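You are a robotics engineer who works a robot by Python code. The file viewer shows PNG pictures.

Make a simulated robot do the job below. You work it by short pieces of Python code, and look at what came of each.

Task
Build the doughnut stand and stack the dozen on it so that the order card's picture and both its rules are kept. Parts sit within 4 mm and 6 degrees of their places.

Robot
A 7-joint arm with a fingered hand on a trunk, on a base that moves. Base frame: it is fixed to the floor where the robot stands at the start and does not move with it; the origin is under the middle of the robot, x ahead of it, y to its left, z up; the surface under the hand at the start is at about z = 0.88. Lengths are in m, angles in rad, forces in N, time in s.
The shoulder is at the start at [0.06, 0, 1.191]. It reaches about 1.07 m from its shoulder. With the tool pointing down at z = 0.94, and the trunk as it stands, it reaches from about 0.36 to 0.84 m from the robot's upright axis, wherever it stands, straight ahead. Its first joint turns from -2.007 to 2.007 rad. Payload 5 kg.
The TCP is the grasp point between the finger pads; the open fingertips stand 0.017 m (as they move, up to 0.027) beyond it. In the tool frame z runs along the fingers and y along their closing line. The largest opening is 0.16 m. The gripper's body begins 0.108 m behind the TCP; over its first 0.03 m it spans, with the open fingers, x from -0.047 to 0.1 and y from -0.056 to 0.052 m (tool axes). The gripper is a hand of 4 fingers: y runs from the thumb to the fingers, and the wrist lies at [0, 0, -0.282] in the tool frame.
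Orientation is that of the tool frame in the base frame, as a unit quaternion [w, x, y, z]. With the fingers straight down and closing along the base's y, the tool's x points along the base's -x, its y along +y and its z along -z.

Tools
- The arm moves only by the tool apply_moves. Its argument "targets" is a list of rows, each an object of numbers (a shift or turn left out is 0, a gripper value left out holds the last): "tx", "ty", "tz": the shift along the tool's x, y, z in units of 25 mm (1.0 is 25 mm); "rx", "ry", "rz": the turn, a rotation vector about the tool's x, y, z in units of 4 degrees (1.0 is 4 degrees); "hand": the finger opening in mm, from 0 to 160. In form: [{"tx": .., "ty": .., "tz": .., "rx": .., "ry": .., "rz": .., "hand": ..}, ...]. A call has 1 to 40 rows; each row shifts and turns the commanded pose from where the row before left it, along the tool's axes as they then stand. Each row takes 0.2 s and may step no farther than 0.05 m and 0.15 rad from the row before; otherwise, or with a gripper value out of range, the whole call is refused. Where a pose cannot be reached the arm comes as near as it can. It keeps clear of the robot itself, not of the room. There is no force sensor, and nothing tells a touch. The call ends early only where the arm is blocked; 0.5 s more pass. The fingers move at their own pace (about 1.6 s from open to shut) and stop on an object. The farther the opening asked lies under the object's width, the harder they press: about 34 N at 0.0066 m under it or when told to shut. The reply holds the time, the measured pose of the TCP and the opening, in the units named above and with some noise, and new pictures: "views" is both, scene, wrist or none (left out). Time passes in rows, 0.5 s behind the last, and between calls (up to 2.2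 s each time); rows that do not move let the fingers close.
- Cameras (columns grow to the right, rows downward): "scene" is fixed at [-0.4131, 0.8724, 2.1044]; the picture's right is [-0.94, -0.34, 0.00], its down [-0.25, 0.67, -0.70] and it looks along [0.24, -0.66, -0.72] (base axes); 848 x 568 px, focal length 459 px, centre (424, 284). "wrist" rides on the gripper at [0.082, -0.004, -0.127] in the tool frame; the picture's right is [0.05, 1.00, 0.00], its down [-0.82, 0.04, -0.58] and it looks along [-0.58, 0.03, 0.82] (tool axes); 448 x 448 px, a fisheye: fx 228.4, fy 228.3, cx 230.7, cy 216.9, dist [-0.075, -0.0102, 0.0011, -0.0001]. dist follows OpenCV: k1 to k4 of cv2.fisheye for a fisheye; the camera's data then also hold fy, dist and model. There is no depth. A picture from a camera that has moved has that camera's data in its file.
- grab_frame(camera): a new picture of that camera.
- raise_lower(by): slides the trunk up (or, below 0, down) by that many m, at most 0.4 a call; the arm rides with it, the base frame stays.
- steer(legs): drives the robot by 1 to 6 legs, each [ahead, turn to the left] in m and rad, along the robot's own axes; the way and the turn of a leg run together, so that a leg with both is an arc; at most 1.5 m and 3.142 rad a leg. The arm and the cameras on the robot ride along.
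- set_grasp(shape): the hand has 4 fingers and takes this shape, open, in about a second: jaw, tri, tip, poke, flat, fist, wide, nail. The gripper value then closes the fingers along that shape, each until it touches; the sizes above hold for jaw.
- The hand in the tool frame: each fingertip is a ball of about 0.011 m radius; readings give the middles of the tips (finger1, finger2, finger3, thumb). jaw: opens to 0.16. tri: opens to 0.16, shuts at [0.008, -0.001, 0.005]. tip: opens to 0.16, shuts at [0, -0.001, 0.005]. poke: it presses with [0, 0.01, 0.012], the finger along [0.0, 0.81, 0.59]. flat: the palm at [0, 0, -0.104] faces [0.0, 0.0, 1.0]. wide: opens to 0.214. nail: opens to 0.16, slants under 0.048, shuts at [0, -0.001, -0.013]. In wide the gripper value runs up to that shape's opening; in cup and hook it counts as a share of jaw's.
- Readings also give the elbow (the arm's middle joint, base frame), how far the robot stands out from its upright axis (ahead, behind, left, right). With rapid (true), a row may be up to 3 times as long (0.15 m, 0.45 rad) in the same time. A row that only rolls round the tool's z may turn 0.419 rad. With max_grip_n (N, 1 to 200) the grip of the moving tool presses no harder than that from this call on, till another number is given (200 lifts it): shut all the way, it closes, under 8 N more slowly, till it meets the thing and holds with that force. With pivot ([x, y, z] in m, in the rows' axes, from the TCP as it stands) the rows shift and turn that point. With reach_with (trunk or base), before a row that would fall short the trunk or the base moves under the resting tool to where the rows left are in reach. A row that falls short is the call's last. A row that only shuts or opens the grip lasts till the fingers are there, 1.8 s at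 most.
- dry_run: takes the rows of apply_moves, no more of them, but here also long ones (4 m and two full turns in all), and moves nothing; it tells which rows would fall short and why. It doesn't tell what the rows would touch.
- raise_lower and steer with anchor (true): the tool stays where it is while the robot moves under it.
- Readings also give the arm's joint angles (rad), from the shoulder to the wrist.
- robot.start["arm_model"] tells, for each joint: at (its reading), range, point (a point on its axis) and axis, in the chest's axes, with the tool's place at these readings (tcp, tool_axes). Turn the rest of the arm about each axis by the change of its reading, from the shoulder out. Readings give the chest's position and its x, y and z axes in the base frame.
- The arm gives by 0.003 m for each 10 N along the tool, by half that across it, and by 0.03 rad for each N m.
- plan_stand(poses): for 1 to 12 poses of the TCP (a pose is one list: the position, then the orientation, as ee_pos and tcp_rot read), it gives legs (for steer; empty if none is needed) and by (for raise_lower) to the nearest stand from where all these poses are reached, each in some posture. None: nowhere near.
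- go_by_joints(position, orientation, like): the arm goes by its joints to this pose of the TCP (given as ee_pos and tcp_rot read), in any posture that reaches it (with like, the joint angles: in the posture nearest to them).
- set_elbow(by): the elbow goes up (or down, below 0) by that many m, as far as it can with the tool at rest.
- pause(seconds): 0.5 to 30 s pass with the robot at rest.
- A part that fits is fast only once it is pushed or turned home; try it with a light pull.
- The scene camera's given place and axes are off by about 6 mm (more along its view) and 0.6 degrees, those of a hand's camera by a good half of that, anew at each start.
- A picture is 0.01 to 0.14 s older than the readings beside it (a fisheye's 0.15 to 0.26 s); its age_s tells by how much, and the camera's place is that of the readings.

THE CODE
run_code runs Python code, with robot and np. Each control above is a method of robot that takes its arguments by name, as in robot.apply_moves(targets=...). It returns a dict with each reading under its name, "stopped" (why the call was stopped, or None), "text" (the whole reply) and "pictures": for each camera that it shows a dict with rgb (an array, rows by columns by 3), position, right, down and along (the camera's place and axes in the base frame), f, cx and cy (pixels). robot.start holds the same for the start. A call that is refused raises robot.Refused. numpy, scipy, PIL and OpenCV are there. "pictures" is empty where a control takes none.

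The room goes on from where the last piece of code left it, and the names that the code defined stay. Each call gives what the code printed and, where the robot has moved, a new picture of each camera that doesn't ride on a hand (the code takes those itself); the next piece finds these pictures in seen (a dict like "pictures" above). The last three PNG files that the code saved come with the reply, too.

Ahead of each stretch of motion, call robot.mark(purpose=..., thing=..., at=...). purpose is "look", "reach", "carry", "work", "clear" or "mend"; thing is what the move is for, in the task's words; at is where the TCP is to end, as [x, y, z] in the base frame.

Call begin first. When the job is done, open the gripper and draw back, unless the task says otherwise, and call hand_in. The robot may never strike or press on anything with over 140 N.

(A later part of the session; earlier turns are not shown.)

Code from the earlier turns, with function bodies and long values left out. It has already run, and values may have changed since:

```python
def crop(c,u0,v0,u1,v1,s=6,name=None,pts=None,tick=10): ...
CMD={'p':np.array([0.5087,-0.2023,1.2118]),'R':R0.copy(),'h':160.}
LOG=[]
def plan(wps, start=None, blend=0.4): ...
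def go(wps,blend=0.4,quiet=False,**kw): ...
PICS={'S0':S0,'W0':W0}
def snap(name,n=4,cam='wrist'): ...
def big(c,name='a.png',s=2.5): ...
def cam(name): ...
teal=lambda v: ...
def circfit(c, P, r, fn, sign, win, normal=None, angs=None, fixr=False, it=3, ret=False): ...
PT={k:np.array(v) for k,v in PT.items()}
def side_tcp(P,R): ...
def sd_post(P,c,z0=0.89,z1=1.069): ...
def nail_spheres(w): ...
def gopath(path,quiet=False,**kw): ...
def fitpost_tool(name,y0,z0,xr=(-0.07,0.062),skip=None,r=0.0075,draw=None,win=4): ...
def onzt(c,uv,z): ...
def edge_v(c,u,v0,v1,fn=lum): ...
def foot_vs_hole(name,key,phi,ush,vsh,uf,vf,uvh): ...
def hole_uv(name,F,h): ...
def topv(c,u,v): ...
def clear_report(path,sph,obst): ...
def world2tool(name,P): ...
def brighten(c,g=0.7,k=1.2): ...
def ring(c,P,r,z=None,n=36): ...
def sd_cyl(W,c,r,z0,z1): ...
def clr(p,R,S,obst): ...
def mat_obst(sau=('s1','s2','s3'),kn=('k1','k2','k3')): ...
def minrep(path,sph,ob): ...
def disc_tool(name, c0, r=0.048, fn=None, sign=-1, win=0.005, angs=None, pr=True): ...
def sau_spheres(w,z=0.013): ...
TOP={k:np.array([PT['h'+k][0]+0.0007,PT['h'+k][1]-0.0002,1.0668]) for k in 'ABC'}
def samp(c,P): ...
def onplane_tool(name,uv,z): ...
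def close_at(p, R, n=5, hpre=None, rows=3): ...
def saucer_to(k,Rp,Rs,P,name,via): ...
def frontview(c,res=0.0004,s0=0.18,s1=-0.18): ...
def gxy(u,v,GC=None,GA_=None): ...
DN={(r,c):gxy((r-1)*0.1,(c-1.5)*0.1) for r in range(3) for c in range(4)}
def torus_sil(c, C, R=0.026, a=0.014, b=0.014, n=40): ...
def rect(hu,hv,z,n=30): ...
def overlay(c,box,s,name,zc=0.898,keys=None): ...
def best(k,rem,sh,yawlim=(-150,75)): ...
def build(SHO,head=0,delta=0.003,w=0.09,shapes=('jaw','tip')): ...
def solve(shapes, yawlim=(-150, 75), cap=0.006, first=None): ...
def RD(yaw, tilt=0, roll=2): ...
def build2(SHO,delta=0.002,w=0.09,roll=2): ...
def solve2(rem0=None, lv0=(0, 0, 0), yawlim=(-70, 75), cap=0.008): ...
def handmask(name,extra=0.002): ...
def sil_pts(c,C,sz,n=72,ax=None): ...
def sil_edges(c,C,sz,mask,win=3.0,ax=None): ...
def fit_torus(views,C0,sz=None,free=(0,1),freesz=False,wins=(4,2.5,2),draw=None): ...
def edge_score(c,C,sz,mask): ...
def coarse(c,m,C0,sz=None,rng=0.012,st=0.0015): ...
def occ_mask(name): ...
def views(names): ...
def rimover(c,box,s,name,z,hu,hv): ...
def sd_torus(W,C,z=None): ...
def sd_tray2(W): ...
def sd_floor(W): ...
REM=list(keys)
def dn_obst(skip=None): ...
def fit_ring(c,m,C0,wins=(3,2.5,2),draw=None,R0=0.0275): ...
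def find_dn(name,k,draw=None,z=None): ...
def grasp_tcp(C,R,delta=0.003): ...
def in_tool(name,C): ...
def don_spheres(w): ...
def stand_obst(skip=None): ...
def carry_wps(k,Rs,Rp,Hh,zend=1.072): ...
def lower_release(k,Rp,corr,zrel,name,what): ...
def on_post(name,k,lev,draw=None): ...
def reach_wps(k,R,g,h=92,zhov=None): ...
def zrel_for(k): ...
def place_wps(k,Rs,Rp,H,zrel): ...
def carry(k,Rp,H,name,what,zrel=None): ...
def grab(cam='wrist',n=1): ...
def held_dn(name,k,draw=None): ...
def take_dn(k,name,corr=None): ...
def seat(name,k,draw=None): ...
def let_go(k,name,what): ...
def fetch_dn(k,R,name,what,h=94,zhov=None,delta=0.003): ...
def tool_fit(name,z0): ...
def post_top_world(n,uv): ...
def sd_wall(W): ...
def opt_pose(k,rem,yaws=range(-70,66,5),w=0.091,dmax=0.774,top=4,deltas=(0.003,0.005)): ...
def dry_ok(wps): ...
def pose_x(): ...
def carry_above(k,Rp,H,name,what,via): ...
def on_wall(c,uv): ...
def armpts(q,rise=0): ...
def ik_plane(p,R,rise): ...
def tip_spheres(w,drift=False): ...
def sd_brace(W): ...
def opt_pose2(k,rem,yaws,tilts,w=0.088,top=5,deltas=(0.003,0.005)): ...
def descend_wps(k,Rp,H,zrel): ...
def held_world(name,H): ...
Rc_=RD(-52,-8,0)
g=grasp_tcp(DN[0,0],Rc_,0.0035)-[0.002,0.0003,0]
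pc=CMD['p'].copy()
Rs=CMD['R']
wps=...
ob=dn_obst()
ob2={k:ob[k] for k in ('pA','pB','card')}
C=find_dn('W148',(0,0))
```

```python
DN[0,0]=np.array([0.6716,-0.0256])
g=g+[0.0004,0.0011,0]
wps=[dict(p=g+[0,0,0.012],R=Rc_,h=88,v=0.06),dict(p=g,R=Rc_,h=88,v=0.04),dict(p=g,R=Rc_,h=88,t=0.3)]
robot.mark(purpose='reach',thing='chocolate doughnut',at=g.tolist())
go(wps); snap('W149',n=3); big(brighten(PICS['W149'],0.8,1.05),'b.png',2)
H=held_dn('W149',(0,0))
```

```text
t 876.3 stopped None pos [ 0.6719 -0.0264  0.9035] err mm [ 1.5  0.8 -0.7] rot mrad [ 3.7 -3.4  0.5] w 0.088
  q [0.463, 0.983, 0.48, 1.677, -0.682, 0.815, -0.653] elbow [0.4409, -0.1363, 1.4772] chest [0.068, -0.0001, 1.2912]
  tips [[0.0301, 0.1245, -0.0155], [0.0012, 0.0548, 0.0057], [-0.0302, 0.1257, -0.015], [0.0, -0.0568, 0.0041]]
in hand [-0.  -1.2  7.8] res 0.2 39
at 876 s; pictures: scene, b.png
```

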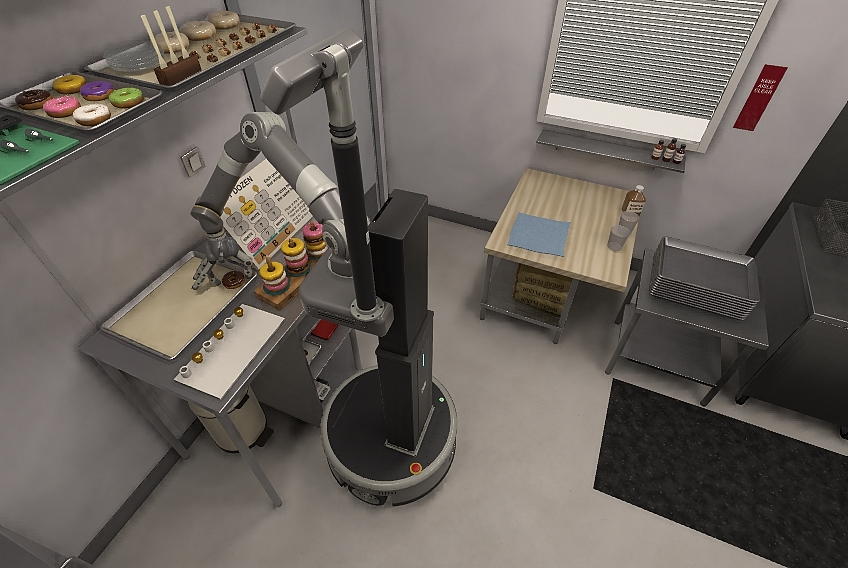

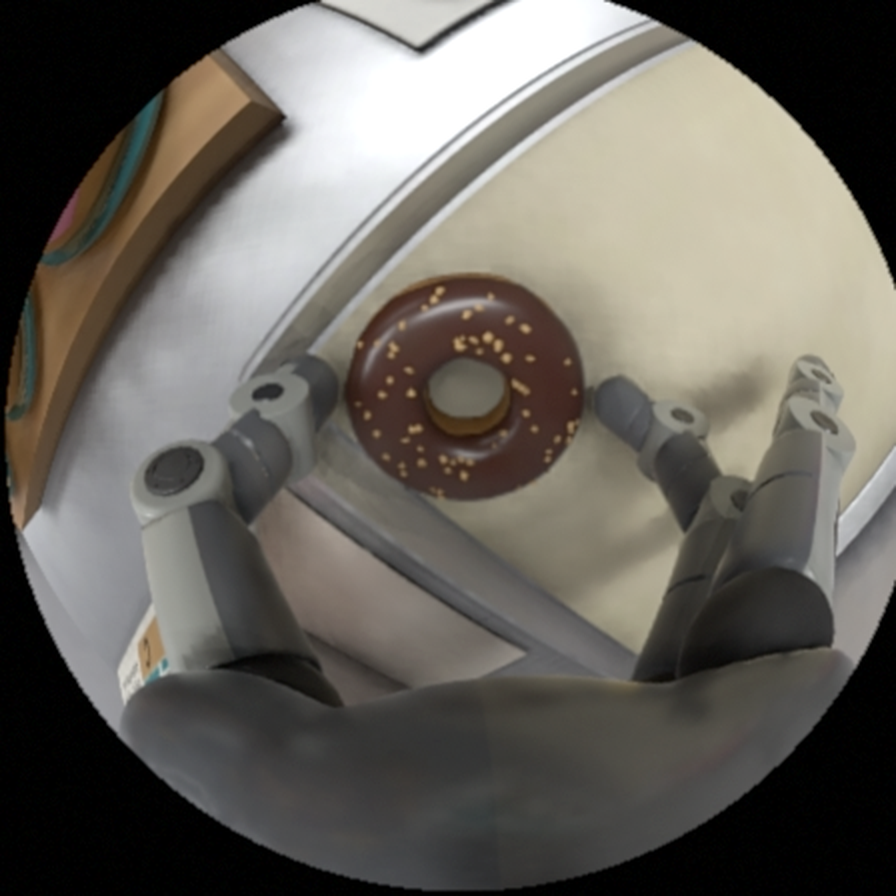

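```python
H=take_dn((0,0),'W150'); big(brighten(PICS['W150'],0.8,1.05),'b.png',2)
Rp=Rc_
via=[dict(p=np.array([0.645,-0.012,1.01]),R=Rp,h=0,v=0.18),dict(p=np.array([0.59,-0.01,1.10]),R=Rp,h=0,v=0.2),dict(p=np.array([0.54,-0.018,1.114]),R=Rp,h=0,v=0.16)]
wps=carry_above('A',Rp,H,'W151','chocolate doughnut',via)
dry_ok(wps)
```

```text
t 878.2 stopped None pos [ 0.6718 -0.0261  0.9032] err mm [ 1.4  1.1 -1. ] rot mrad [ 3.7 -3.2 -2.1] w 0.0734
  q [0.461, 0.983, 0.48, 1.677, -0.682, 0.815, -0.651] elbow [0.4409, -0.1363, 1.4772] chest [0.0681, -0.0001, 1.2912]
  tips [[0.0297, 0.1098, -0.0032], [-0.0001, 0.0471, 0.0063], [-0.0296, 0.1055, 0.0003], [0.0004, -0.0494, 0.0043]]
in hand [-0.8 -0.6  7.4] res 0.24 33
15 rows; {'tray': (9, 0), 'pA': (13, 13), 'card': (32, 0), 'stB': (52, 13), 'pB': (61, 13), 'board': (75, 0), 'sauA': (85, 0)}
every row is in reach
fingertips at the last pose, as now bent (base frame): [[0.552, 0.055, 1.106], [0.52, -0.006, 1.092], [0.584, 0.006, 1.094], [0.443, -0.066, 1.094]]
at 878 s; pictures: scene, b.png
```

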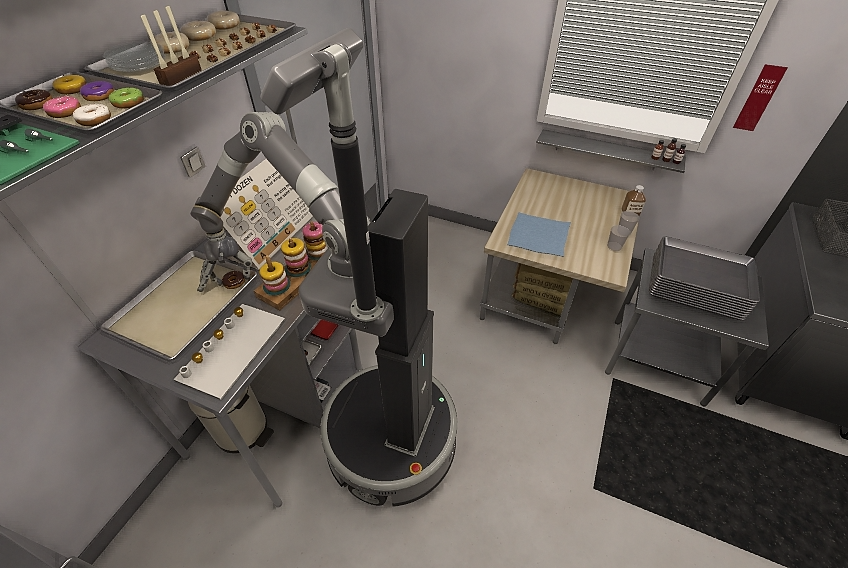

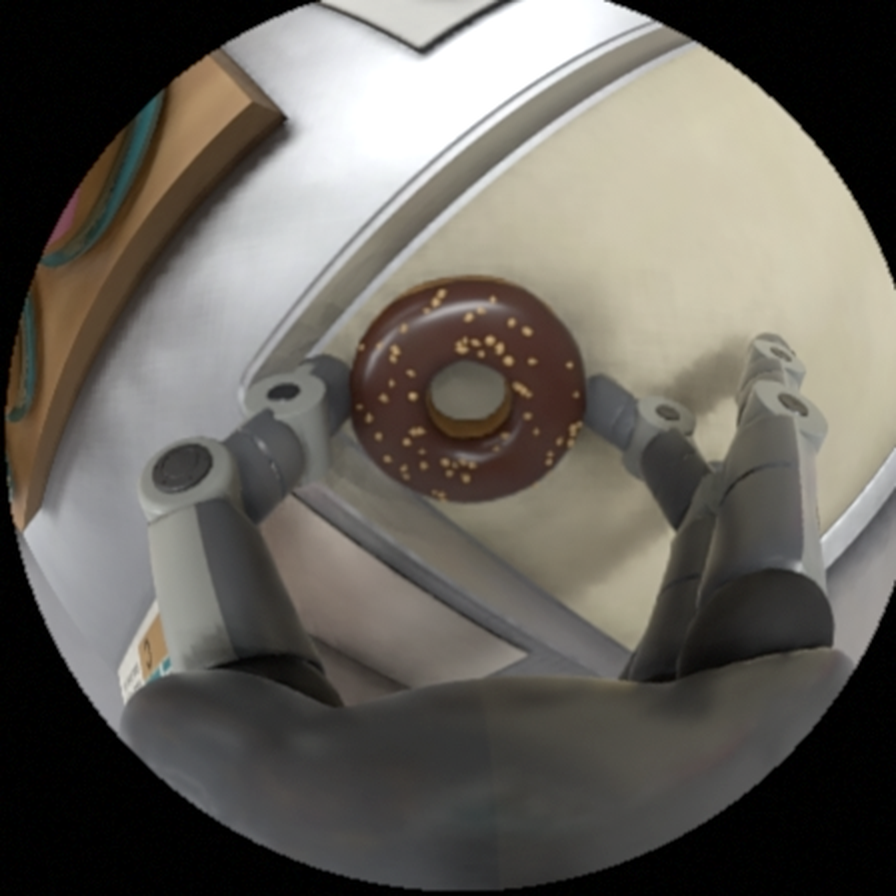

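```python
robot.mark(purpose='carry',thing='chocolate doughnut',at=[float(TOP['A'][0]),float(TOP['A'][1]),1.033])
go(wps); snap('W151',n=3); big(brighten(PICS['W151'],0.8,1.05),'b.png',2)
print('doughnut',held_world('W151',H-[0.0005,0,0]))
print(circfit(cam('W151'),[*PT['hA'][:2],0.925],0.047,teal,-1,0.006,angs=np.arange(70,180,4)))
```

```text
t 881.4 stopped None pos [ 0.4833 -0.0349  1.098 ] err mm [ 1.5  0.6 -1. ] rot mrad [ 5.7 -4.4  2.2] w 0.0733
  q [0.871, 0.253, 0.752, 2.292, -0.335, 0.89, -0.949] elbow [0.2282, -0.0789, 1.6574] chest [0.0689, -0.0001, 1.289]
  tips [[0.0297, 0.1109, -0.0039], [-0.0001, 0.0471, 0.0063], [-0.03, 0.0999, 0.0015], [0.0004, -0.0494, 0.0043]]
doughnut [ 0.483  -0.0354  1.0905]
(array([ 0.4808, -0.0355,  0.925 ]), np.float64(0.04871439216947832), np.float64(7.868005822176186e-05))
at 881 s; pictures: scene, b.png
```

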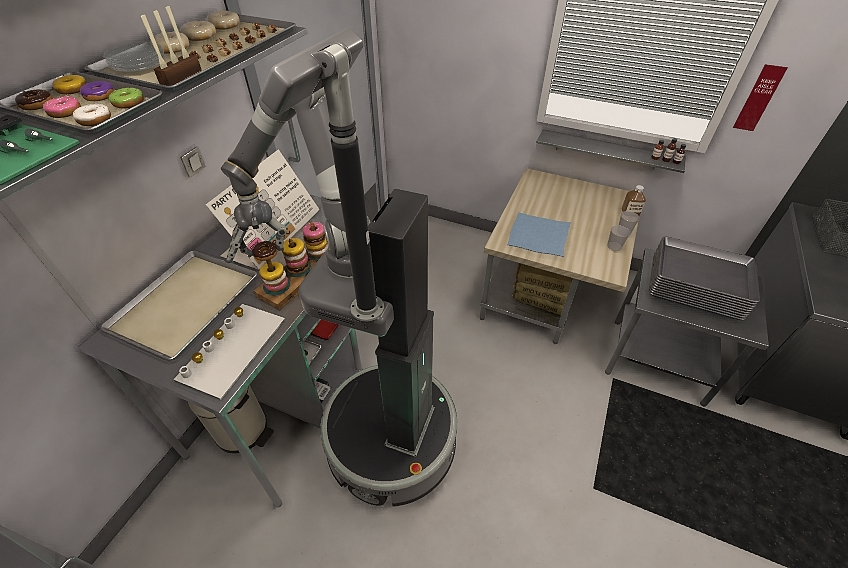

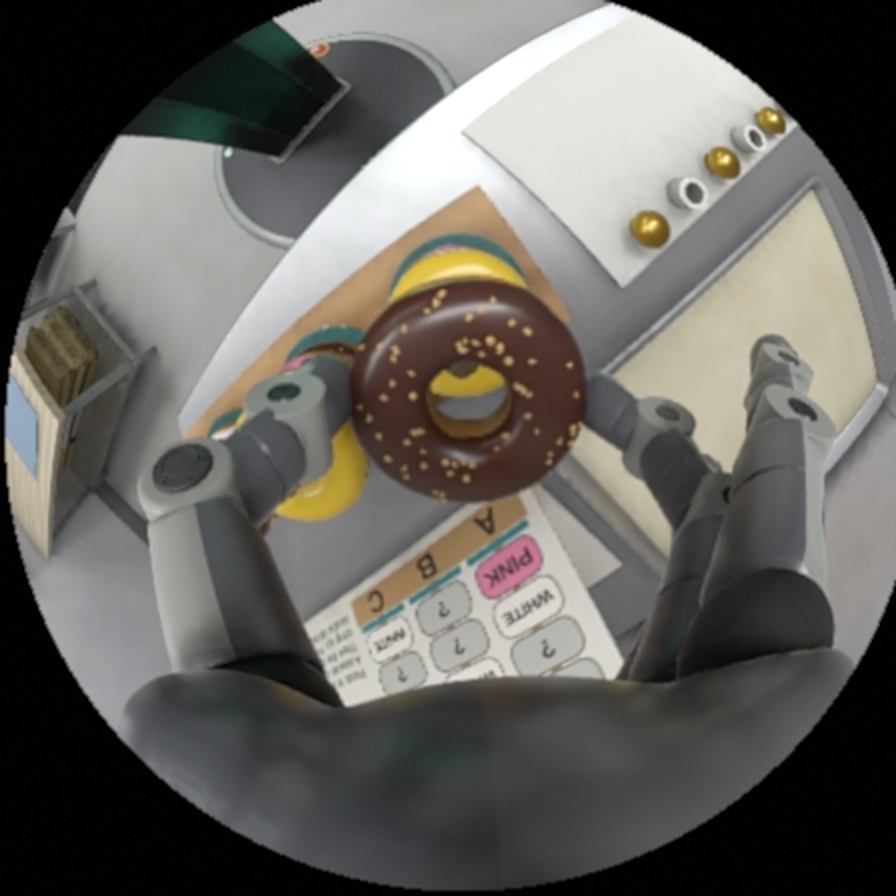

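```python
zrel=1.0245+H[2]+0.0015
wps=descend_wps('A',Rp,H,zrel)
wps[0]['p']=wps[0]['p']+[-0.001,0,0]
for w_ in wps[1:]: w_['p']=w_['p']+[-0.0017,0.0002,0]
print(wps[-1]['p'])
go(wps); snap('W152',n=3); crop(brighten(PICS['W152'],0.8,1.05),130,105,350,345,s=4,name='a.png')
print('doughnut',held_world('W152',H-[0.0005,0,0]))
print(circfit(cam('W152'),[*PT['hA'][:2],0.925],0.047,teal,-1,0.006,angs=np.arange(70,180,4)))
```

```text
[ 0.4796 -0.0349  1.0334]
t 883.5 stopped None pos [ 0.4814 -0.0336  1.0329] err mm [ 1.8  1.3 -0.5] rot mrad [ 3.7 -3.4  0.5] w 0.0733
  q [0.761, 0.414, 0.641, 2.323, -0.436, 0.693, -0.771] elbow [0.2765, -0.1098, 1.6326] chest [0.0689, -0.0001, 1.289]
  tips [[0.0297, 0.1109, -0.0039], [-0.0001, 0.0471, 0.0063], [-0.03, 0.0999, 0.0015], [0.0004, -0.0494, 0.0043]]
doughnut [ 0.4811 -0.0341  1.0254]
(array([ 0.4816, -0.0329,  0.925 ]), np.float64(0.04801033070106108), np.float64(8.247377411979215e-05))
at 883 s; pictures: scene, a.png
```

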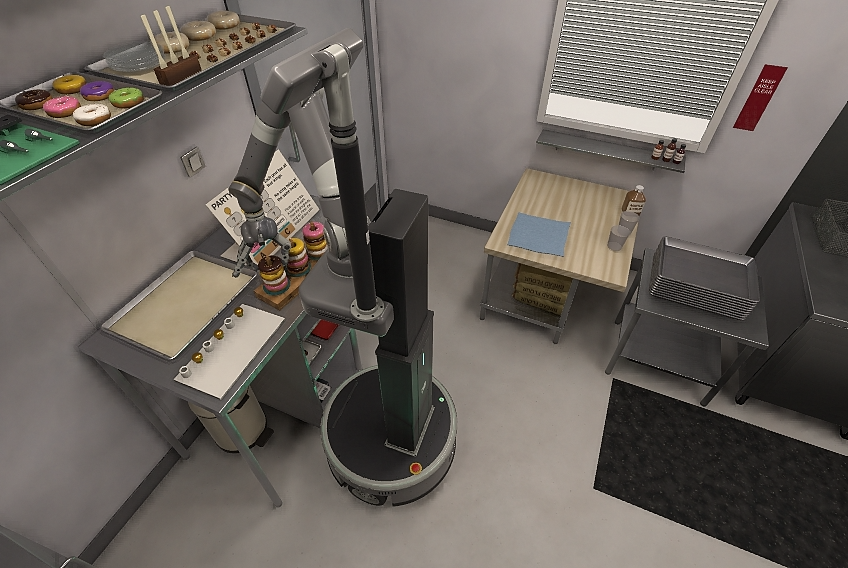

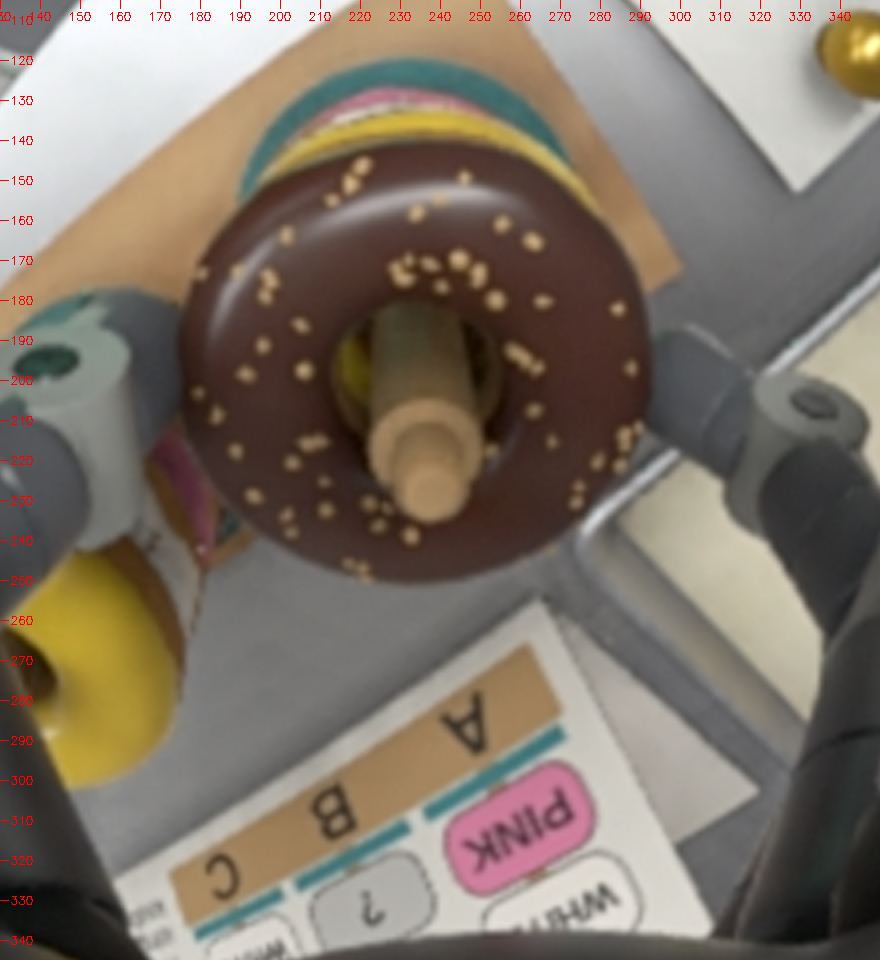

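```python
let_go('A','W153','chocolate doughnut')
big(brighten(PICS['W153'],0.8,1.05),'b.png',2)
s_=snap('S153',n=4,cam='scene'); crop(s_,160,200,350,400,s=5,name='a.png')
```

```text
on post A level 4 z 1.0246 expected 1.0223 off axis mm [ 3.4 -0.1] [ 3.7 -0.3] res 0.31 52
at 885 s; pictures: scene, c.png, b.png, a.png
```

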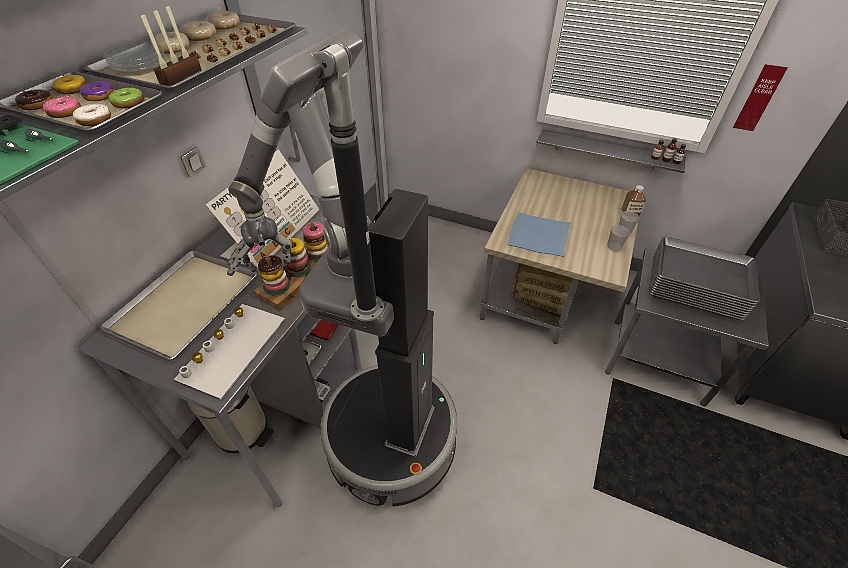

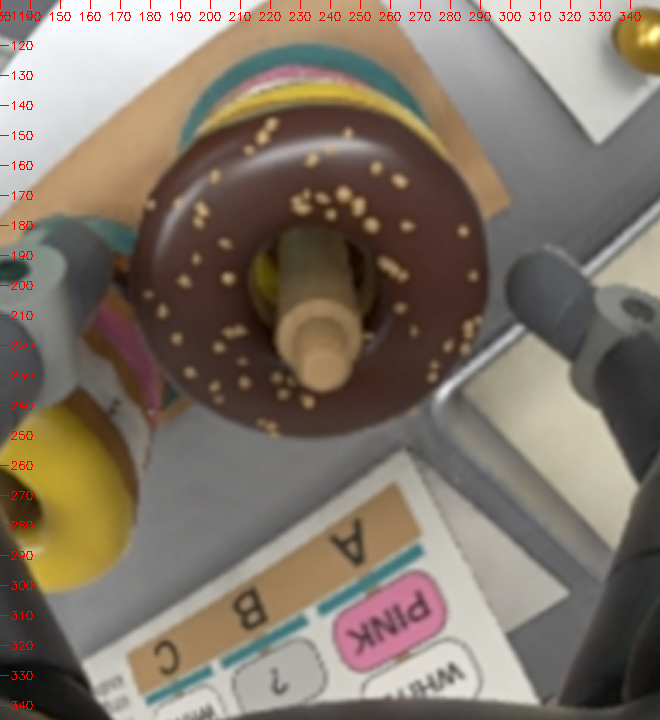

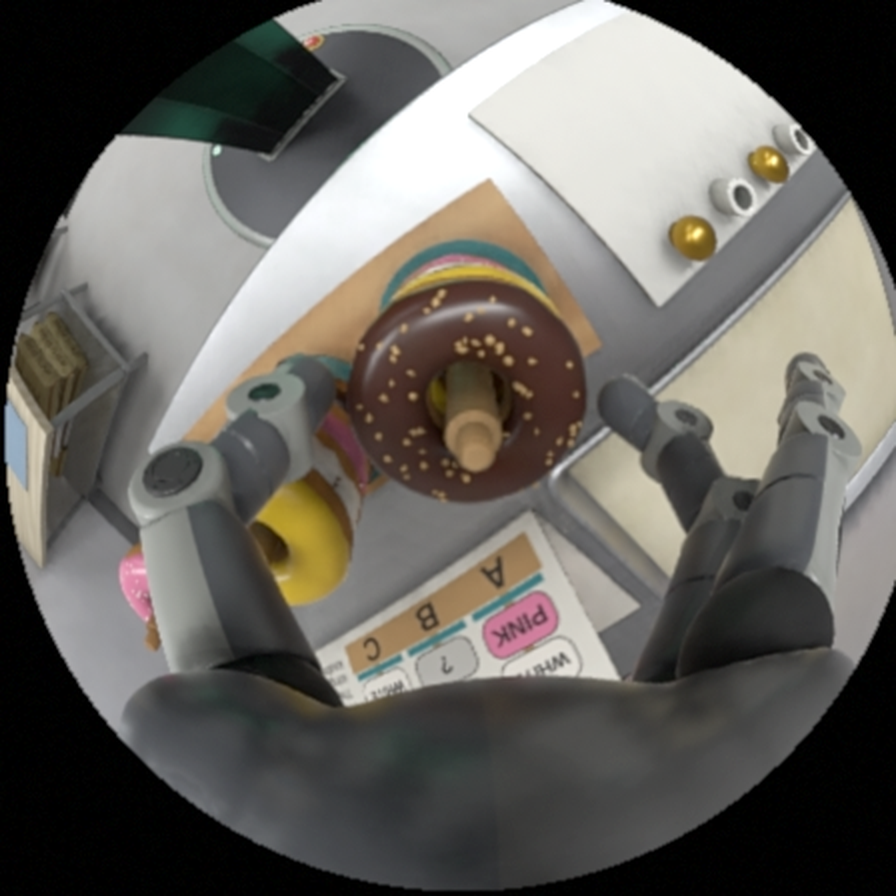

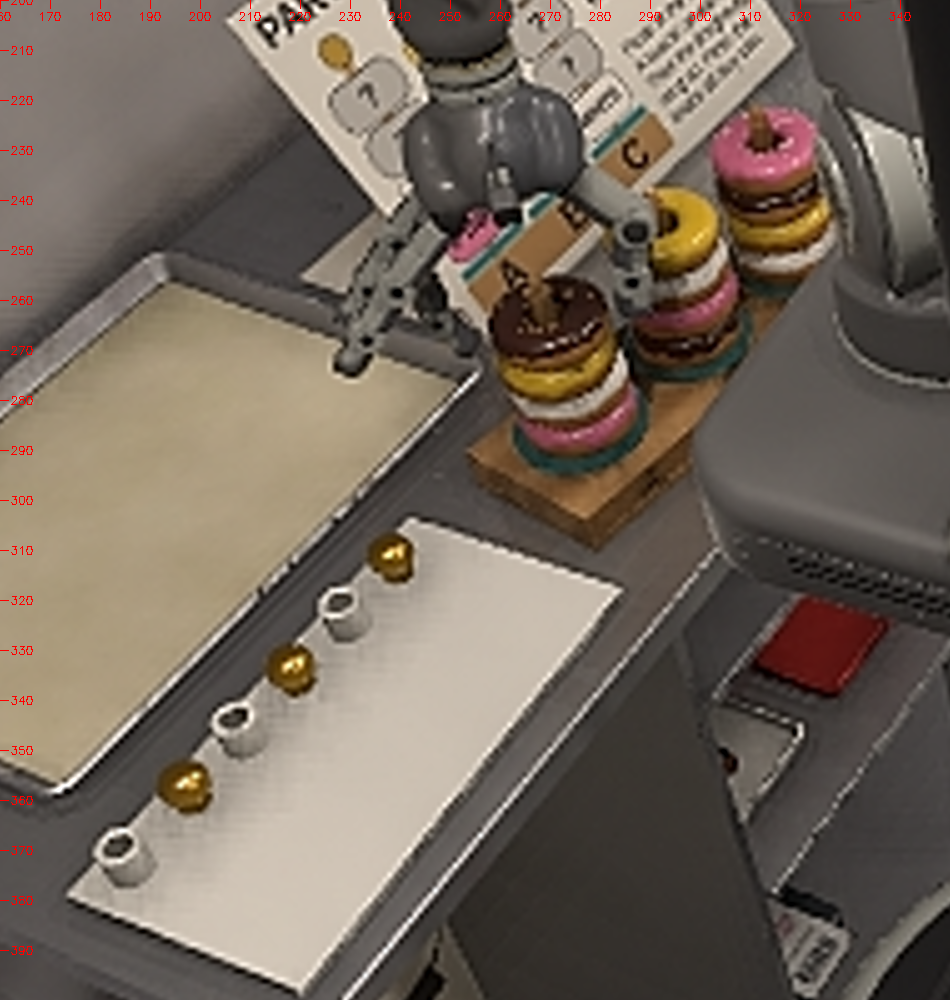

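```python
print(len(LOG),list(LOG[-1].keys()))
for r in LOG:
    if r['time_s']>420: break
    t=np.array(r['fingertips'])*1000
    print(round(r['time_s'],1),r.get('shape'),'w',round(r['grip_width']*1000,1),'p',np.round(r['ee_pos'],3),'f2',np.round(t[1],1),'th',np.round(t[3],1),'f1',np.round(t[0]))
```

```text
th [ -0.2 -50.5   4.4] f1 [ 30. 100.   3.]
350.5 tip w 73.2 p [0.795 0.269 0.904] f2 [ 1.  45.3  5.9] th [ -0.2 -50.5   4.4] f1 [ 30. 100.   3.]
351.4 tip w 73.2 p [0.795 0.269 0.904] f2 [ 1.  45.3  5.9] th [ -0.2 -50.5   4.4] f1 [ 30. 100.   3.]
352.3 tip w 73.2 p [0.795 0.269 0.904] f2 [ 1.  45.3  5.9] th [ -0.2 -50.5   4.4] f1 [ 30. 100.   3.]
353.2 tip w 73.2 p [0.795 0.269 0.904] f2 [ 1.  45.3  5.9] th [ -0.2 -50.5   4.4] f1 [ 30. 100.   3.]
354.1 tip w 73.2 p [0.795 0.269 0.904] f2 [ 1.  45.3  5.9] th [ -0.2 -50.5   4.4] f1 [ 30. 100.   3.]
355.0 tip w 73.2 p [0.795 0.269 0.904] f2 [ 1.  45.3  5.9] th [ -0.2 -50.5   4.4] f1 [ 30. 100.   3.]
355.9 tip w 73.2 p [0.795 0.269 0.904] f2 [ 1.  45.3  5.9] th [ -0.2 -50.5   4.4] f1 [ 30. 100.   3.]
356.8 tip w 73.2 p [0.795 0.269 0.904] f2 [ 1.  45.3  5.9] th [ -0.2 -50.5   4.4] f1 [ 30. 100.   3.]
357.7 tip w 73.2 p [0.795 0.269 0.904] f2 [ 1.  45.3  5.9] th [ -0.2 -50.5   4.4] f1 [ 30. 100.   3.]
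358.6 tip w 73.2 p [0.795 0.269 0.904] f2 [ 1.  45.3  5.9] th [ -0.2 -50.5   4.4] f1 [ 30. 100.   3.]
359.5 tip w 73.2 p [0.795 0.269 0.904] f2 [ 1.  45.3  5.9] th [ -0.2 -50.5   4.4] f1 [ 30. 100.   3.]
360.4 tip w 73.2 p [0.795 0.269 0.904] f2 [ 1.  45.3  5.9] th [ -0.2 -50.5   4.4] f1 [ 30. 100.   3.]
361.3 tip w 73.2 p [0.795 0.269 0.904] f2 [ 1.  45.3  5.9] th [ -0.2 -50.5   4.4] f1 [ 30. 100.   3.]
362.2 tip w 73.2 p [0.795 0.269 0.904] f2 [ 1.  45.3  5.9] th [ -0.2 -50.5   4.4] f1 [ 30. 100.   3.]
363.1 tip w 73.2 p [0.795 0.269 0.904] f2 [ 1.  45.3  5.9] th [ -0.2 -50.5   4.4] f1 [ 30. 100.   3.]
364.0 tip w 73.2 p [0.795 0.269 0.904] f2 [ 1.  45.3  5.9] th [ -0.2 -50.5   4.4] f1 [ 30. 100.   3.]
364.9 tip w 73.2 p [0.795 0.269 0.904] f2 [ 1.  45.3  5.9] th [ -0.2 -50.5   4.4] f1 [ 30. 100.   3.]
365.8 tip w 73.2 p [0.795 0.269 0.904] f2 [ 1.  45.3  5.9] th [ -0.2 -50.5   4.4] f1 [ 30. 100.   3.]
366.7 tip w 73.2 p [0.795 0.269 0.904] f2 [ 1.  45.3  5.9] th [ -0.2 -50.5   4.4] f1 [ 30. 100.   3.]
367.6 tip w 73.2 p [0.795 0.269 0.904] f2 [ 1.  45.3  5.9] th [ -0.2 -50.5   4.4] f1 [ 30. 100.   3.]
368.5 tip w 73.2 p [0.795 0.269 0.904] f2 [ 1.  45.3  5.9] th [ -0.2 -50.5   4.4] f1 [ 30. 100.   3.]
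369.4 tip w 73.2 p [0.795 0.269 0.904] f2 [ 1.  45.3  5.9] th [ -0.2 -50.5   4.4] f1 [ 30. 100.   3.]
370.3 tip w 73.2 p [0.795 0.269 0.904] f2 [ 1.  45.3  5.9] th [ -0.2 -50.5   4.4] f1 [ 30. 100.   3.]
371.2 tip w 73.2 p [0.795 0.269 0.904] f2 [ 1.  45.3  5.9] th [ -0.2 -50.5   4.4] f1 [ 30. 100.   3.]
372.1 tip w 73.2 p [0.795 0.269 0.904] f2 [ 1.  45.3  5.9] th [ -0.2 -50.5   4.4] f1 [ 30. 100.   3.]
373.0 tip w 73.2 p [0.795 0.269 0.904] f2 [ 1.  45.3  5.9] th [ -0.2 -50.5   4.4] f1 [ 30. 100.   3.]
373.9 tip w 73.2 p [0.795 0.269 0.904] f2 [ 1.  45.3  5.9] th [ -0.2 -50.5   4.4] f1 [ 30. 100.   3.]
374.8 tip w 73.2 p [0.795 0.269 0.904] f2 [ 1.  45.3  5.9] th [ -0.2 -50.5   4.4] f1 [ 30. 100.   3.]
375.7 tip w 73.2 p [0.795 0.269 0.904] f2 [ 1.  45.3  5.9] th [ -0.2 -50.5   4.4] f1 [ 30. 100.   3.]
376.6 tip w 73.2 p [0.795 0.269 0.904] f2 [ 1.  45.3  5.9] th [ -0.2 -50.5   4.4] f1 [ 30. 100.   3.]
377.5 tip w 73.2 p [0.795 0.269 0.904] f2 [ 1.  45.3  5.9] th [ -0.2 -50.5   4.4] f1 [ 30. 100.   3.]
378.4 tip w 73.2 p [0.795 0.269 0.904] f2 [ 1.  45.3  5.9] th [ -0.2 -50.5   4.4] f1 [ 30. 100.   3.]
379.3 tip w 73.2 p [0.795 0.269 0.904] f2 [ 1.  45.3  5.9] th [ -0.2 -50.5   4.4] f1 [ 30. 100.   3.]
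380.2 tip w 73.2 p [0.795 0.269 0.904] f2 [ 1.  45.3  5.9] th [ -0.2 -50.5   4.4] f1 [ 30. 100.   3.]
381.1 tip w 73.2 p [0.795 0.269 0.904] f2 [ 1.  45.3  5.9] th [ -0.2 -50.5   4.4] f1 [ 30. 100.   3.]
382.0 tip w 73.2 p [0.795 0.269 0.904] f2 [ 1.  45.3  5.9] th [ -0.2 -50.5   4.4] f1 [ 30. 100.   3.]
382.9 tip w 73.2 p [0.795 0.269 0.904] f2 [ 1.  45.3  5.9] th [ -0.2 -50.5   4.4] f1 [ 30. 100.   3.]
383.8 tip w 73.2 p [0.795 0.269 0.904] f2 [ 1.  45.3  5.9] th [ -0.2 -50.5   4.4] f1 [ 30. 100.   3.]
384.7 tip w 73.2 p [0.795 0.269 0.904] f2 [ 1.  45.3  5.9] th [ -0.2 -50.5   4.4] f1 [ 30. 100.   3.]
385.6 tip w 73.2 p [0.795 0.269 0.904] f2 [ 1.  45.3  5.9] th [ -0.2 -50.5   4.4] f1 [ 30. 100.   3.]
386.5 tip w 73.2 p [0.795 0.269 0.904] f2 [ 1.  45.3  5.9] th [ -0.2 -50.5   4.4] f1 [ 30. 100.   3.]
387.4 tip w 73.2 p [0.795 0.269 0.904] f2 [ 1.  45.3  5.9] th [ -0.2 -50.5   4.4] f1 [ 30. 100.   3.]
388.3 tip w 73.2 p [0.795 0.269 0.904] f2 [ 1.  45.3  5.9] th [ -0.2 -50.5   4.4] f1 [ 30. 100.   3.]
389.2 tip w 73.2 p [0.795 0.269 0.904] f2 [ 1.  45.3  5.9] th [ -0.2 -50.5   4.4] f1 [ 30. 100.   3.]
390.1 tip w 73.2 p [0.795 0.269 0.904] f2 [ 1.  45.3  5.9] th [ -0.2 -50.5   4.4] f1 [ 30. 100.   3.]
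391.0 tip w 73.2 p [0.795 0.269 0.904] f2 [ 1.  45.3  5.9] th [ -0.2 -50.5   4.4] f1 [ 30. 100.   3.]
391.9 tip w 73.2 p [0.795 0.269 0.904] f2 [ 1.  45.3  5.9] th [ -0.2 -50.5   4.4] f1 [ 30. 100.   3.]
392.8 tip w 73.2 p [0.795 0.269 0.904] f2 [ 1.  45.3  5.9] th [ -0.2 -50.5   4.4] f1 [ 30. 100.   3.]
393.7 tip w 73.2 p [0.795 0.269 0.904] f2 [ 1.  45.3  5.9] th [ -0.2 -50.5   4.4] f1 [ 30. 100.   3.]
394.6 tip w 73.2 p [0.795 0.269 0.904] f2 [ 1.  45.3  5.9] th [ -0.2 -50.5   4.4] f1 [ 30. 100.   3.]
395.5 tip w 73.2 p [0.795 0.269 0.904] f2 [ 1.  45.3  5.9] th [ -0.2 -50.5   4.4] f1 [ 30. 100.   3.]
396.4 tip w 73.2 p [0.795 0.269 0.904] f2 [ 1.  45.3  5.9] th [ -0.2 -50.5   4.4] f1 [ 30. 100.   3.]
397.3 tip w 73.2 p [0.795 0.269 0.904] f2 [ 1.  45.3  5.9] th [ -0.2 -50.5   4.4] f1 [ 30. 100.   3.]
398.2 tip w 73.2 p [0.795 0.269 0.904] f2 [ 1.  45.3  5.9] th [ -0.2 -50.5   4.4] f1 [ 30. 100.   3.]
399.1 tip w 73.2 p [0.795 0.269 0.904] f2 [ 1.  45.3  5.9] th [ -0.2 -50.5   4.4] f1 [ 30. 100.   3.]
400.0 tip w 73.2 p [0.795 0.269 0.904] f2 [ 1.  45.3  5.9] th [ -0.2 -50.5   4.4] f1 [ 30. 100.   3.]
400.9 tip w 73.2 p [0.795 0.269 0.904] f2 [ 1.  45.3  5.9] th [ -0.2 -50.5   4.4] f1 [ 30. 100.   3.]
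401.8 tip w 73.2 p [0.795 0.269 0.904] f2 [ 1.  45.3  5.9] th [ -0.2 -50.5   4.4] f1 [ 30. 100.   3.]
402.7 tip w 73.2 p [0.795 0.269 0.904] f2 [ 1.  45.3  5.9] th [ -0.2 -50.5   4.4] f1 [ 30. 100.   3.]
403.6 tip w 73.2 p [0.795 0.269 0.904] f2 [ 1.  45.3  5.9] th [ -0.2 -50.5   4.4] f1 [ 30. 100.   3.]
404.5 tip w 73.2 p [0.795 0.269 0.904] f2 [ 1.  45.3  5.9] th [ -0.2 -50.5   4.4] f1 [ 30. 100.   3.]
405.4 tip w 73.2 p [0.795 0.269 0.904] f2 [ 1.  45.3  5.9] th [ -0.2 -50.5   4.4] f1 [ 30. 100.   3.]
406.3 tip w 73.2 p [0.795 0.269 0.904] f2 [ 1.  45.3  5.9] th [ -0.2 -50.5   4.4] f1 [ 30. 100.   3.]
407.2 tip w 73.2 p [0.795 0.269 0.904] f2 [ 1.  45.3  5.9] th [ -0.2 -50.5   4.4] f1 [ 30. 100.   3.]
408.1 tip w 73.2 p [0.795 0.269 0.904] f2 [ 1.  45.3  5.9] th [ -0.2 -50.5   4.4] f1 [ 30. 100.   3.]
409.0 tip w 73.2 p [0.795 0.269 0.904] f2 [ 1.  45.3  5.9] th [ -0.2 -50.5   4.4] f1 [ 30. 100.   3.]
409.9 tip w 73.2 p [0.795 0.269 0.904] f2 [ 1.  45.3  5.9] th [ -0.2 -50.5   4.4] f1 [ 30. 100.   3.]
410.8 tip w 73.2 p [0.795 0.269 0.904] f2 [ 1.  45.3  5.9] th [ -0.2 -50.5   4.4] f1 [ 30. 100.   3.]
411.7 tip w 73.2 p [0.795 0.269 0.904] f2 [ 1.  45.3  5.9] th [ -0.2 -50.5   4.4] f1 [ 30. 100.   3.]
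412.6 tip w 73.2 p [0.795 0.269 0.904] f2 [ 1.  45.3  5.9] th [ -0.2 -50.5   4.4] f1 [ 30. 100.   3.]
413.5 tip w 73.2 p [0.795 0.269 0.904] f2 [ 1.  45.3  5.9] th [ -0.2 -50.5   4.4] f1 [ 30. 100.   3.]
414.4 tip w 73.2 p [0.795 0.269 0.904] f2 [ 1.  45.3  5.9] th [ -0.2 -50.5   4.4] f1 [ 30. 100.   3.]
415.3 tip w 73.2 p [0.795 0.269 0.904] f2 [ 1.  45.3  5.9] th [ -0.2 -50.5   4.4] f1 [ 30. 100.   3.]
416.2 tip w 73.2 p [0.795 0.269 0.904] f2 [ 1.  45.3  5.9] th [ -0.2 -50.5   4.4] f1 [ 30. 100.   3.]
417.1 tip w 73.2 p [0.795 0.269 0.904] f2 [ 1.  45.3  5.9] th [ -0.2 -50.5   4.4] f1 [ 30. 100.   3.]
418.0 tip w 73.2 p [0.795 0.269 0.904] f2 [ 1.  45.3  5.9] th [ -0.2 -50.5   4.4] f1 [ 30. 100.   3.]
418.9 tip w 73.2 p [0.795 0.269 0.904] f2 [ 1.  45.3  5.9] th [ -0.2 -50.5   4.4] f1 [ 30. 100.   3.]
419.8 tip w 73.2 p [0.795 0.269 0.904] f2 [ 1.  45.3  5.9] th [ -0.2 -50.5   4.4] f1 [ 30. 100.   3.]
at 885 s; pictures: none, as the robot has not moved
```

```python
last=None;cnt=0
for r in LOG:
    t=np.array(r['fingertips'])*1000
    key=(round(r['grip_width']*1000),tuple(np.round(r['ee_pos'],2)))
    if key==last: continue
    last=key; cnt+=1
    if cnt>85: break
    tx=r['text']; sh=r.get('shape')
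    print(round(r['time_s']),sh,'w',round(r['grip_width']*1000,1),np.round(r['ee_pos'],3),'f2',np.round(t[1],1),'th',np.round(t[3],1),'f1',np.round(t[0]))
```

```text
13.]
9 tip w 11.1 [0.546 0.16  1.039] f2 [-0.4 16.5  5.8] th [  0.5 -15.7   4.6] f1 [ 30. 114.  -6.]
10 tip w 11.2 [0.546 0.16  1.055] f2 [-0.4 16.5  5.8] th [  0.4 -16.5   3.2] f1 [30. 94.  4.]
14 tip w 0.0 [ 0.425 -0.249  1.087] f2 [-0.4  6.5  4.7] th [  0.4 -10.3   3.5] f1 [ 30. 106.   0.]
15 jaw w 159.9 [ 0.425 -0.249  1.087] f2 [-0.2 88.1  8.3] th [ -0.5 -85.6   7.4] f1 [31. 92.  6.]
21 jaw w 23.0 [ 0.582 -0.128  0.944] f2 [ 0.1 21.8  6.3] th [  0.  -23.6   3.7] f1 [30. 22.  7.]
24 jaw w 21.2 [ 0.587 -0.125  0.899] f2 [ 0.1 21.5  5.9] th [  0.3 -22.5   4.6] f1 [30. 21.  6.]
25 jaw w 21.9 [ 0.587 -0.125  0.899] f2 [ 0.1 21.5  5.9] th [  0.3 -22.5   4.6] f1 [30. 21.  6.]
26 jaw w 10.9 [ 0.588 -0.125  0.899] f2 [ 0.3 15.3  6. ] th [ -0.2 -19.5   4.2] f1 [30. 15.  7.]
28 jaw w 10.7 [ 0.586 -0.125  0.928] f2 [ 0.3 14.2  5.5] th [  0.8 -17.7   3.9] f1 [30. 15.  7.]
31 jaw w 0.0 [ 0.586 -0.125  0.928] f2 [-0.2  8.4  7.1] th [  0.  -11.1   4.7] f1 [30.  5.  6.]
47 jaw w 19.2 [ 0.582 -0.147  0.898] f2 [ 0.1 19.3  5.4] th [ -0.4 -22.3   4.4] f1 [30. 20.  6.]
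47 jaw w 19.6 [ 0.582 -0.147  0.897] f2 [ 0.1 19.3  5.4] th [ -0.4 -22.3   4.4] f1 [30. 20.  6.]
48 jaw w 18.5 [ 0.582 -0.147  0.898] f2 [ 0.1 19.3  5.4] th [ -0.4 -22.3   4.4] f1 [30. 20.  6.]
49 jaw w 10.4 [ 0.582 -0.147  0.898] f2 [-0.1 16.4  6.4] th [  0.2 -19.5   3.8] f1 [31. 16.  8.]
50 jaw w 0.4 [ 0.581 -0.147  0.91 ] f2 [ 1.3 11.   5.8] th [  0.5 -12.5   3.7] f1 [30. 10.  6.]
54 jaw w 19.2 [ 0.583 -0.147  0.9  ] f2 [-0.1 20.7  7.4] th [ -0.3 -23.6   4.1] f1 [30. 20.  6.]
54 jaw w 9.0 [ 0.583 -0.147  0.9  ] f2 [-0.4 15.6  6.6] th [  0.4 -19.1   4.8] f1 [31. 15.  7.]
59 jaw w 9.2 [ 0.543 -0.392  0.899] f2 [-0.4 15.6  6.6] th [ -1.1 -17.6   3.9] f1 [31. 15.  7.]
62 jaw w 21.3 [ 0.518 -0.37   0.975] f2 [-0.1 20.9  7.2] th [ -0.1 -22.9   3.9] f1 [30. 22.  6.]
63 nail w 159.9 [ 0.517 -0.37   0.975] f2 [-0.2 86.5  8. ] th [  0.3 -88.6   5.8] f1 [ 30. 123. -14.]
69 nail w 26.1 [ 0.542 -0.367  0.938] f2 [ -0.3  24.6 -12.6] th [  0.2 -26.  -14.6] f1 [ 31. 122. -13.]
71 nail w 23.5 [ 0.542 -0.367  0.88 ] f2 [  0.2  22.  -11.9] th [  0.3 -24.8 -14.1] f1 [ 30. 116.  -7.]
74 nail w 22.8 [ 0.543 -0.366  0.878] f2 [  0.2  22.  -11.9] th [ -0.2 -24.1 -13.4] f1 [ 30. 124. -16.]
75 nail w 13.2 [ 0.542 -0.366  0.878] f2 [ -0.1  15.  -12.9] th [  0.2 -19.6 -14.9] f1 [ 30. 119. -11.]
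76 nail w 11.0 [ 0.541 -0.368  0.888] f2 [ -0.1  15.2 -12.3] th [ -0.1 -18.4 -14.8] f1 [ 30. 104.   0.]
86 nail w 11.0 [ 0.435 -0.239  1.015] f2 [ -0.1  15.2 -12.3] th [ -0.1 -18.4 -14.8] f1 [ 30. 100.   2.]
88 nail w 11.0 [ 0.436 -0.241  0.991] f2 [ -0.1  15.2 -12.3] th [ -0.1 -18.4 -14.8] f1 [ 30. 100.   2.]
90 nail w 10.3 [ 0.435 -0.241  0.976] f2 [  0.3  13.7 -11.7] th [ -0.1 -18.4 -14.8] f1 [ 30. 100.   2.]
93 nail w 37.4 [ 0.43  -0.252  1.124] f2 [  0.7  28.9 -11.3] th [ -0.7 -32.1 -14.1] f1 [ 30. 125. -15.]
101 nail w 37.4 [0.526 0.382 0.989] f2 [  0.7  28.9 -11.3] th [ -0.7 -32.1 -14.1] f1 [ 30. 125. -15.]
103 nail w 26.3 [0.567 0.362 0.987] f2 [ -0.1  23.1 -11.5] th [  0.  -25.6 -14.7] f1 [ 30. 124. -14.]
105 nail w 12.2 [0.567 0.362 0.987] f2 [ -0.2  15.  -12.5] th [  0.8 -19.6 -13.7] f1 [ 30. 106.  -0.]
106 nail w 12.2 [0.566 0.362 1.004] f2 [ -0.2  15.  -12.5] th [  0.8 -19.6 -13.7] f1 [ 29. 100.   2.]
114 nail w 11.9 [ 0.458 -0.154  1.027] f2 [ -0.2  15.  -12.5] th [  0.8 -19.6 -13.7] f1 [ 29. 100.   2.]
116 nail w 0.2 [ 0.458 -0.152  1.001] f2 [  0.2   6.9 -11.7] th [ -0.3 -13.  -13.4] f1 [ 30. 120. -11.]
123 nail w 24.6 [ 0.444 -0.171  0.945] f2 [ -0.4  23.1 -12.3] th [ -0.2 -25.5 -14. ] f1 [ 30. 125. -15.]
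125 nail w 26.5 [ 0.443 -0.173  0.914] f2 [ -0.4  23.1 -12.3] th [ -0.2 -25.5 -14. ] f1 [ 30. 125. -15.]
126 nail w 14.5 [ 0.443 -0.174  0.913] f2 [ -0.4  16.2 -12.7] th [ -0.4 -20.6 -15.4] f1 [ 30. 123. -13.]
131 nail w 11.2 [ 0.505 -0.021  0.913] f2 [ -0.2  14.7 -12.4] th [  0.1 -19.7 -13.8] f1 [ 30. 100.   3.]
139 nail w 23.9 [ 0.472 -0.059  0.949] f2 [ -0.2  22.8 -11.9] th [ -1.  -25.3 -14. ] f1 [ 31. 125. -15.]
141 nail w 25.5 [ 0.471 -0.057  0.914] f2 [ -0.2  22.8 -11.9] th [ -1.  -25.3 -14. ] f1 [ 31. 125. -15.]
142 nail w 13.6 [ 0.471 -0.057  0.914] f2 [  0.1  14.8 -13.2] th [ -0.7 -19.8 -14.7] f1 [ 30. 112.  -5.]
144 nail w 12.4 [ 0.471 -0.056  0.924] f2 [ -0.6  14.9 -12.1] th [ -0.2 -20.1 -14.4] f1 [ 31. 100.   2.]
149 nail w 11.5 [ 0.456 -0.15   1.009] f2 [ -0.6  14.9 -12.1] th [ -0.2 -18.8 -14. ] f1 [ 31. 100.   2.]
150 nail w 11.5 [ 0.456 -0.151  1.004] f2 [ -0.6  14.9 -12.1] th [ -0.2 -18.8 -14. ] f1 [ 31. 100.   2.]
153 nail w 11.3 [ 0.458 -0.15   0.976] f2 [ -0.6  14.9 -12.1] th [ -0.2 -18.8 -14. ] f1 [ 31. 100.   2.]
157 nail w 38.4 [ 0.443 -0.098  0.987] f2 [  0.6  30.6 -12.3] th [  0.3 -32.8 -15.2] f1 [ 30. 125. -15.]
160 nail w 41.8 [0.523 0.288 0.991] f2 [  0.7  31.9 -10.8] th [  0.1 -34.9 -14.1] f1 [ 30. 125. -15.]
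162 nail w 30.2 [0.562 0.256 0.988] f2 [  0.2  24.9 -12.3] th [  0.4 -27.7 -14.3] f1 [ 30. 125. -14.]
164 nail w 11.5 [0.562 0.256 0.988] f2 [  0.1  13.9 -12.3] th [ -0.3 -21.3 -13.8] f1 [ 31. 104.   1.]
165 nail w 11.5 [0.562 0.258 1.003] f2 [  0.1  13.9 -12.3] th [ -0.3 -21.3 -13.8] f1 [ 30. 101.   1.]
169 nail w 11.5 [ 0.482 -0.047  1.021] f2 [  0.1  13.9 -12.3] th [ -0.3 -21.3 -13.8] f1 [ 30. 101.   1.]
170 nail w 11.5 [ 0.483 -0.046  1.015] f2 [  0.1  13.9 -12.3] th [ -0.3 -21.3 -13.8] f1 [ 30. 101.   1.]
173 nail w 11.5 [ 0.481 -0.047  0.988] f2 [  0.1  13.9 -12.3] th [ -0.3 -21.3 -13.8] f1 [ 30. 101.   1.]
174 jaw w 159.7 [ 0.483 -0.047  0.987] f2 [-0.3 83.8  7.8] th [  0.3 -89.9   4.2] f1 [30. 91.  6.]
178 jaw w 107.5 [0.46  0.343 0.94 ] f2 [ 0.3 65.2  5.8] th [ -0.4 -66.9   3.6] f1 [30. 65.  6.]
180 jaw w 103.7 [0.46  0.344 0.908] f2 [-0.6 63.3  6.2] th [  0.  -63.4   3.9] f1 [30. 63.  6.]
181 jaw w 99.4 [0.462 0.345 0.907] f2 [ 0.2 61.1  5.8] th [  0.1 -63.    4.2] f1 [30. 60.  6.]
183 jaw w 87.1 [0.462 0.344 0.907] f2 [ 0.5 54.8  6.2] th [  0.1 -59.3   3.8] f1 [30. 55.  6.]
184 jaw w 83.5 [0.464 0.343 0.913] f2 [ 0.5 54.8  6.2] th [ -0.5 -57.8   4.4] f1 [30. 51.  7.]
192 jaw w 83.7 [ 0.478 -0.034  1.091] f2 [ 0.5 54.8  6.2] th [ -0.5 -57.8   4.4] f1 [30. 50.  7.]
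193 jaw w 83.7 [ 0.48  -0.036  1.059] f2 [ 0.5 54.8  6.2] th [ -0.5 -57.8   4.4] f1 [30. 50.  7.]
195 jaw w 83.7 [ 0.479 -0.034  0.971] f2 [-0.7 54.3  5.9] th [ -0.5 -57.8   4.4] f1 [30. 50.  7.]
197 jaw w 105.9 [ 0.479 -0.034  0.971] f2 [ 0.3 63.6  6.2] th [ -0.5 -65.7   4.4] f1 [30. 64.  6.]
200 jaw w 103.0 [0.458 0.233 0.909] f2 [-1.1 63.2  5.9] th [  0.3 -64.7   3.6] f1 [30. 62.  6.]
203 jaw w 86.8 [0.458 0.234 0.908] f2 [-0.3 55.2  6. ] th [  0.2 -59.8   4. ] f1 [30. 55.  6.]
204 jaw w 83.8 [0.458 0.235 0.914] f2 [-0.1 54.2  6. ] th [ -0.6 -57.8   3.4] f1 [30. 51.  6.]
209 jaw w 83.7 [ 0.454 -0.141  1.091] f2 [-0.1 54.2  6. ] th [ -0.6 -57.8   3.4] f1 [30. 51.  6.]
211 jaw w 83.7 [ 0.455 -0.139  1.06 ] f2 [-0.1 54.2  6. ] th [ -0.6 -57.8   3.4] f1 [30. 51.  6.]
213 jaw w 83.7 [ 0.456 -0.139  0.97 ] f2 [-0.1 54.2  6. ] th [ -0.6 -57.8   3.4] f1 [30. 51.  6.]
214 jaw w 102.5 [ 0.456 -0.139  0.971] f2 [-0.3 63.1  6.9] th [ -0.2 -65.4   4.6] f1 [30. 63.  6.]
219 jaw w 105.1 [0.466 0.122 0.91 ] f2 [-0.3 63.1  6.9] th [ -0.3 -65.2   4. ] f1 [30. 63.  6.]
221 jaw w 86.7 [0.467 0.123 0.908] f2 [ 0.5 58.6  5.8] th [ -0.7 -55.3   4.6] f1 [30. 52.  6.]
222 jaw w 85.9 [0.467 0.122 0.914] f2 [ 0.  57.7  6.7] th [ -0.7 -55.3   4.6] f1 [30. 51.  5.]
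228 jaw w 85.7 [ 0.431 -0.249  1.091] f2 [ 0.2 56.5  6.8] th [ -0.7 -55.3   4.6] f1 [30. 51.  5.]
229 jaw w 85.6 [ 0.432 -0.251  1.06 ] f2 [ 0.2 56.5  6.8] th [ -0.7 -55.3   4.6] f1 [30. 51.  5.]
231 jaw w 85.6 [ 0.43 -0.25  0.97] f2 [ 0.2 56.5  6.8] th [ -0.7 -55.3   4.6] f1 [30. 51.  5.]
233 jaw w 105.2 [ 0.43  -0.25   0.971] f2 [ 0.  64.3  6.7] th [  0.1 -64.5   3.5] f1 [29. 63.  6.]
237 jaw w 138.0 [0.619 0.273 0.964] f2 [-0.2 81.4  6.6] th [  0.1 -83.7   3.4] f1 [30. 80.  6.]
238 tip w 159.9 [0.619 0.272 0.965] f2 [-0.1 91.   6.2] th [  0.5 -93.3   4.1] f1 [ 30. 122. -12.]
at 885 s; pictures: none, as the robot has not moved
```

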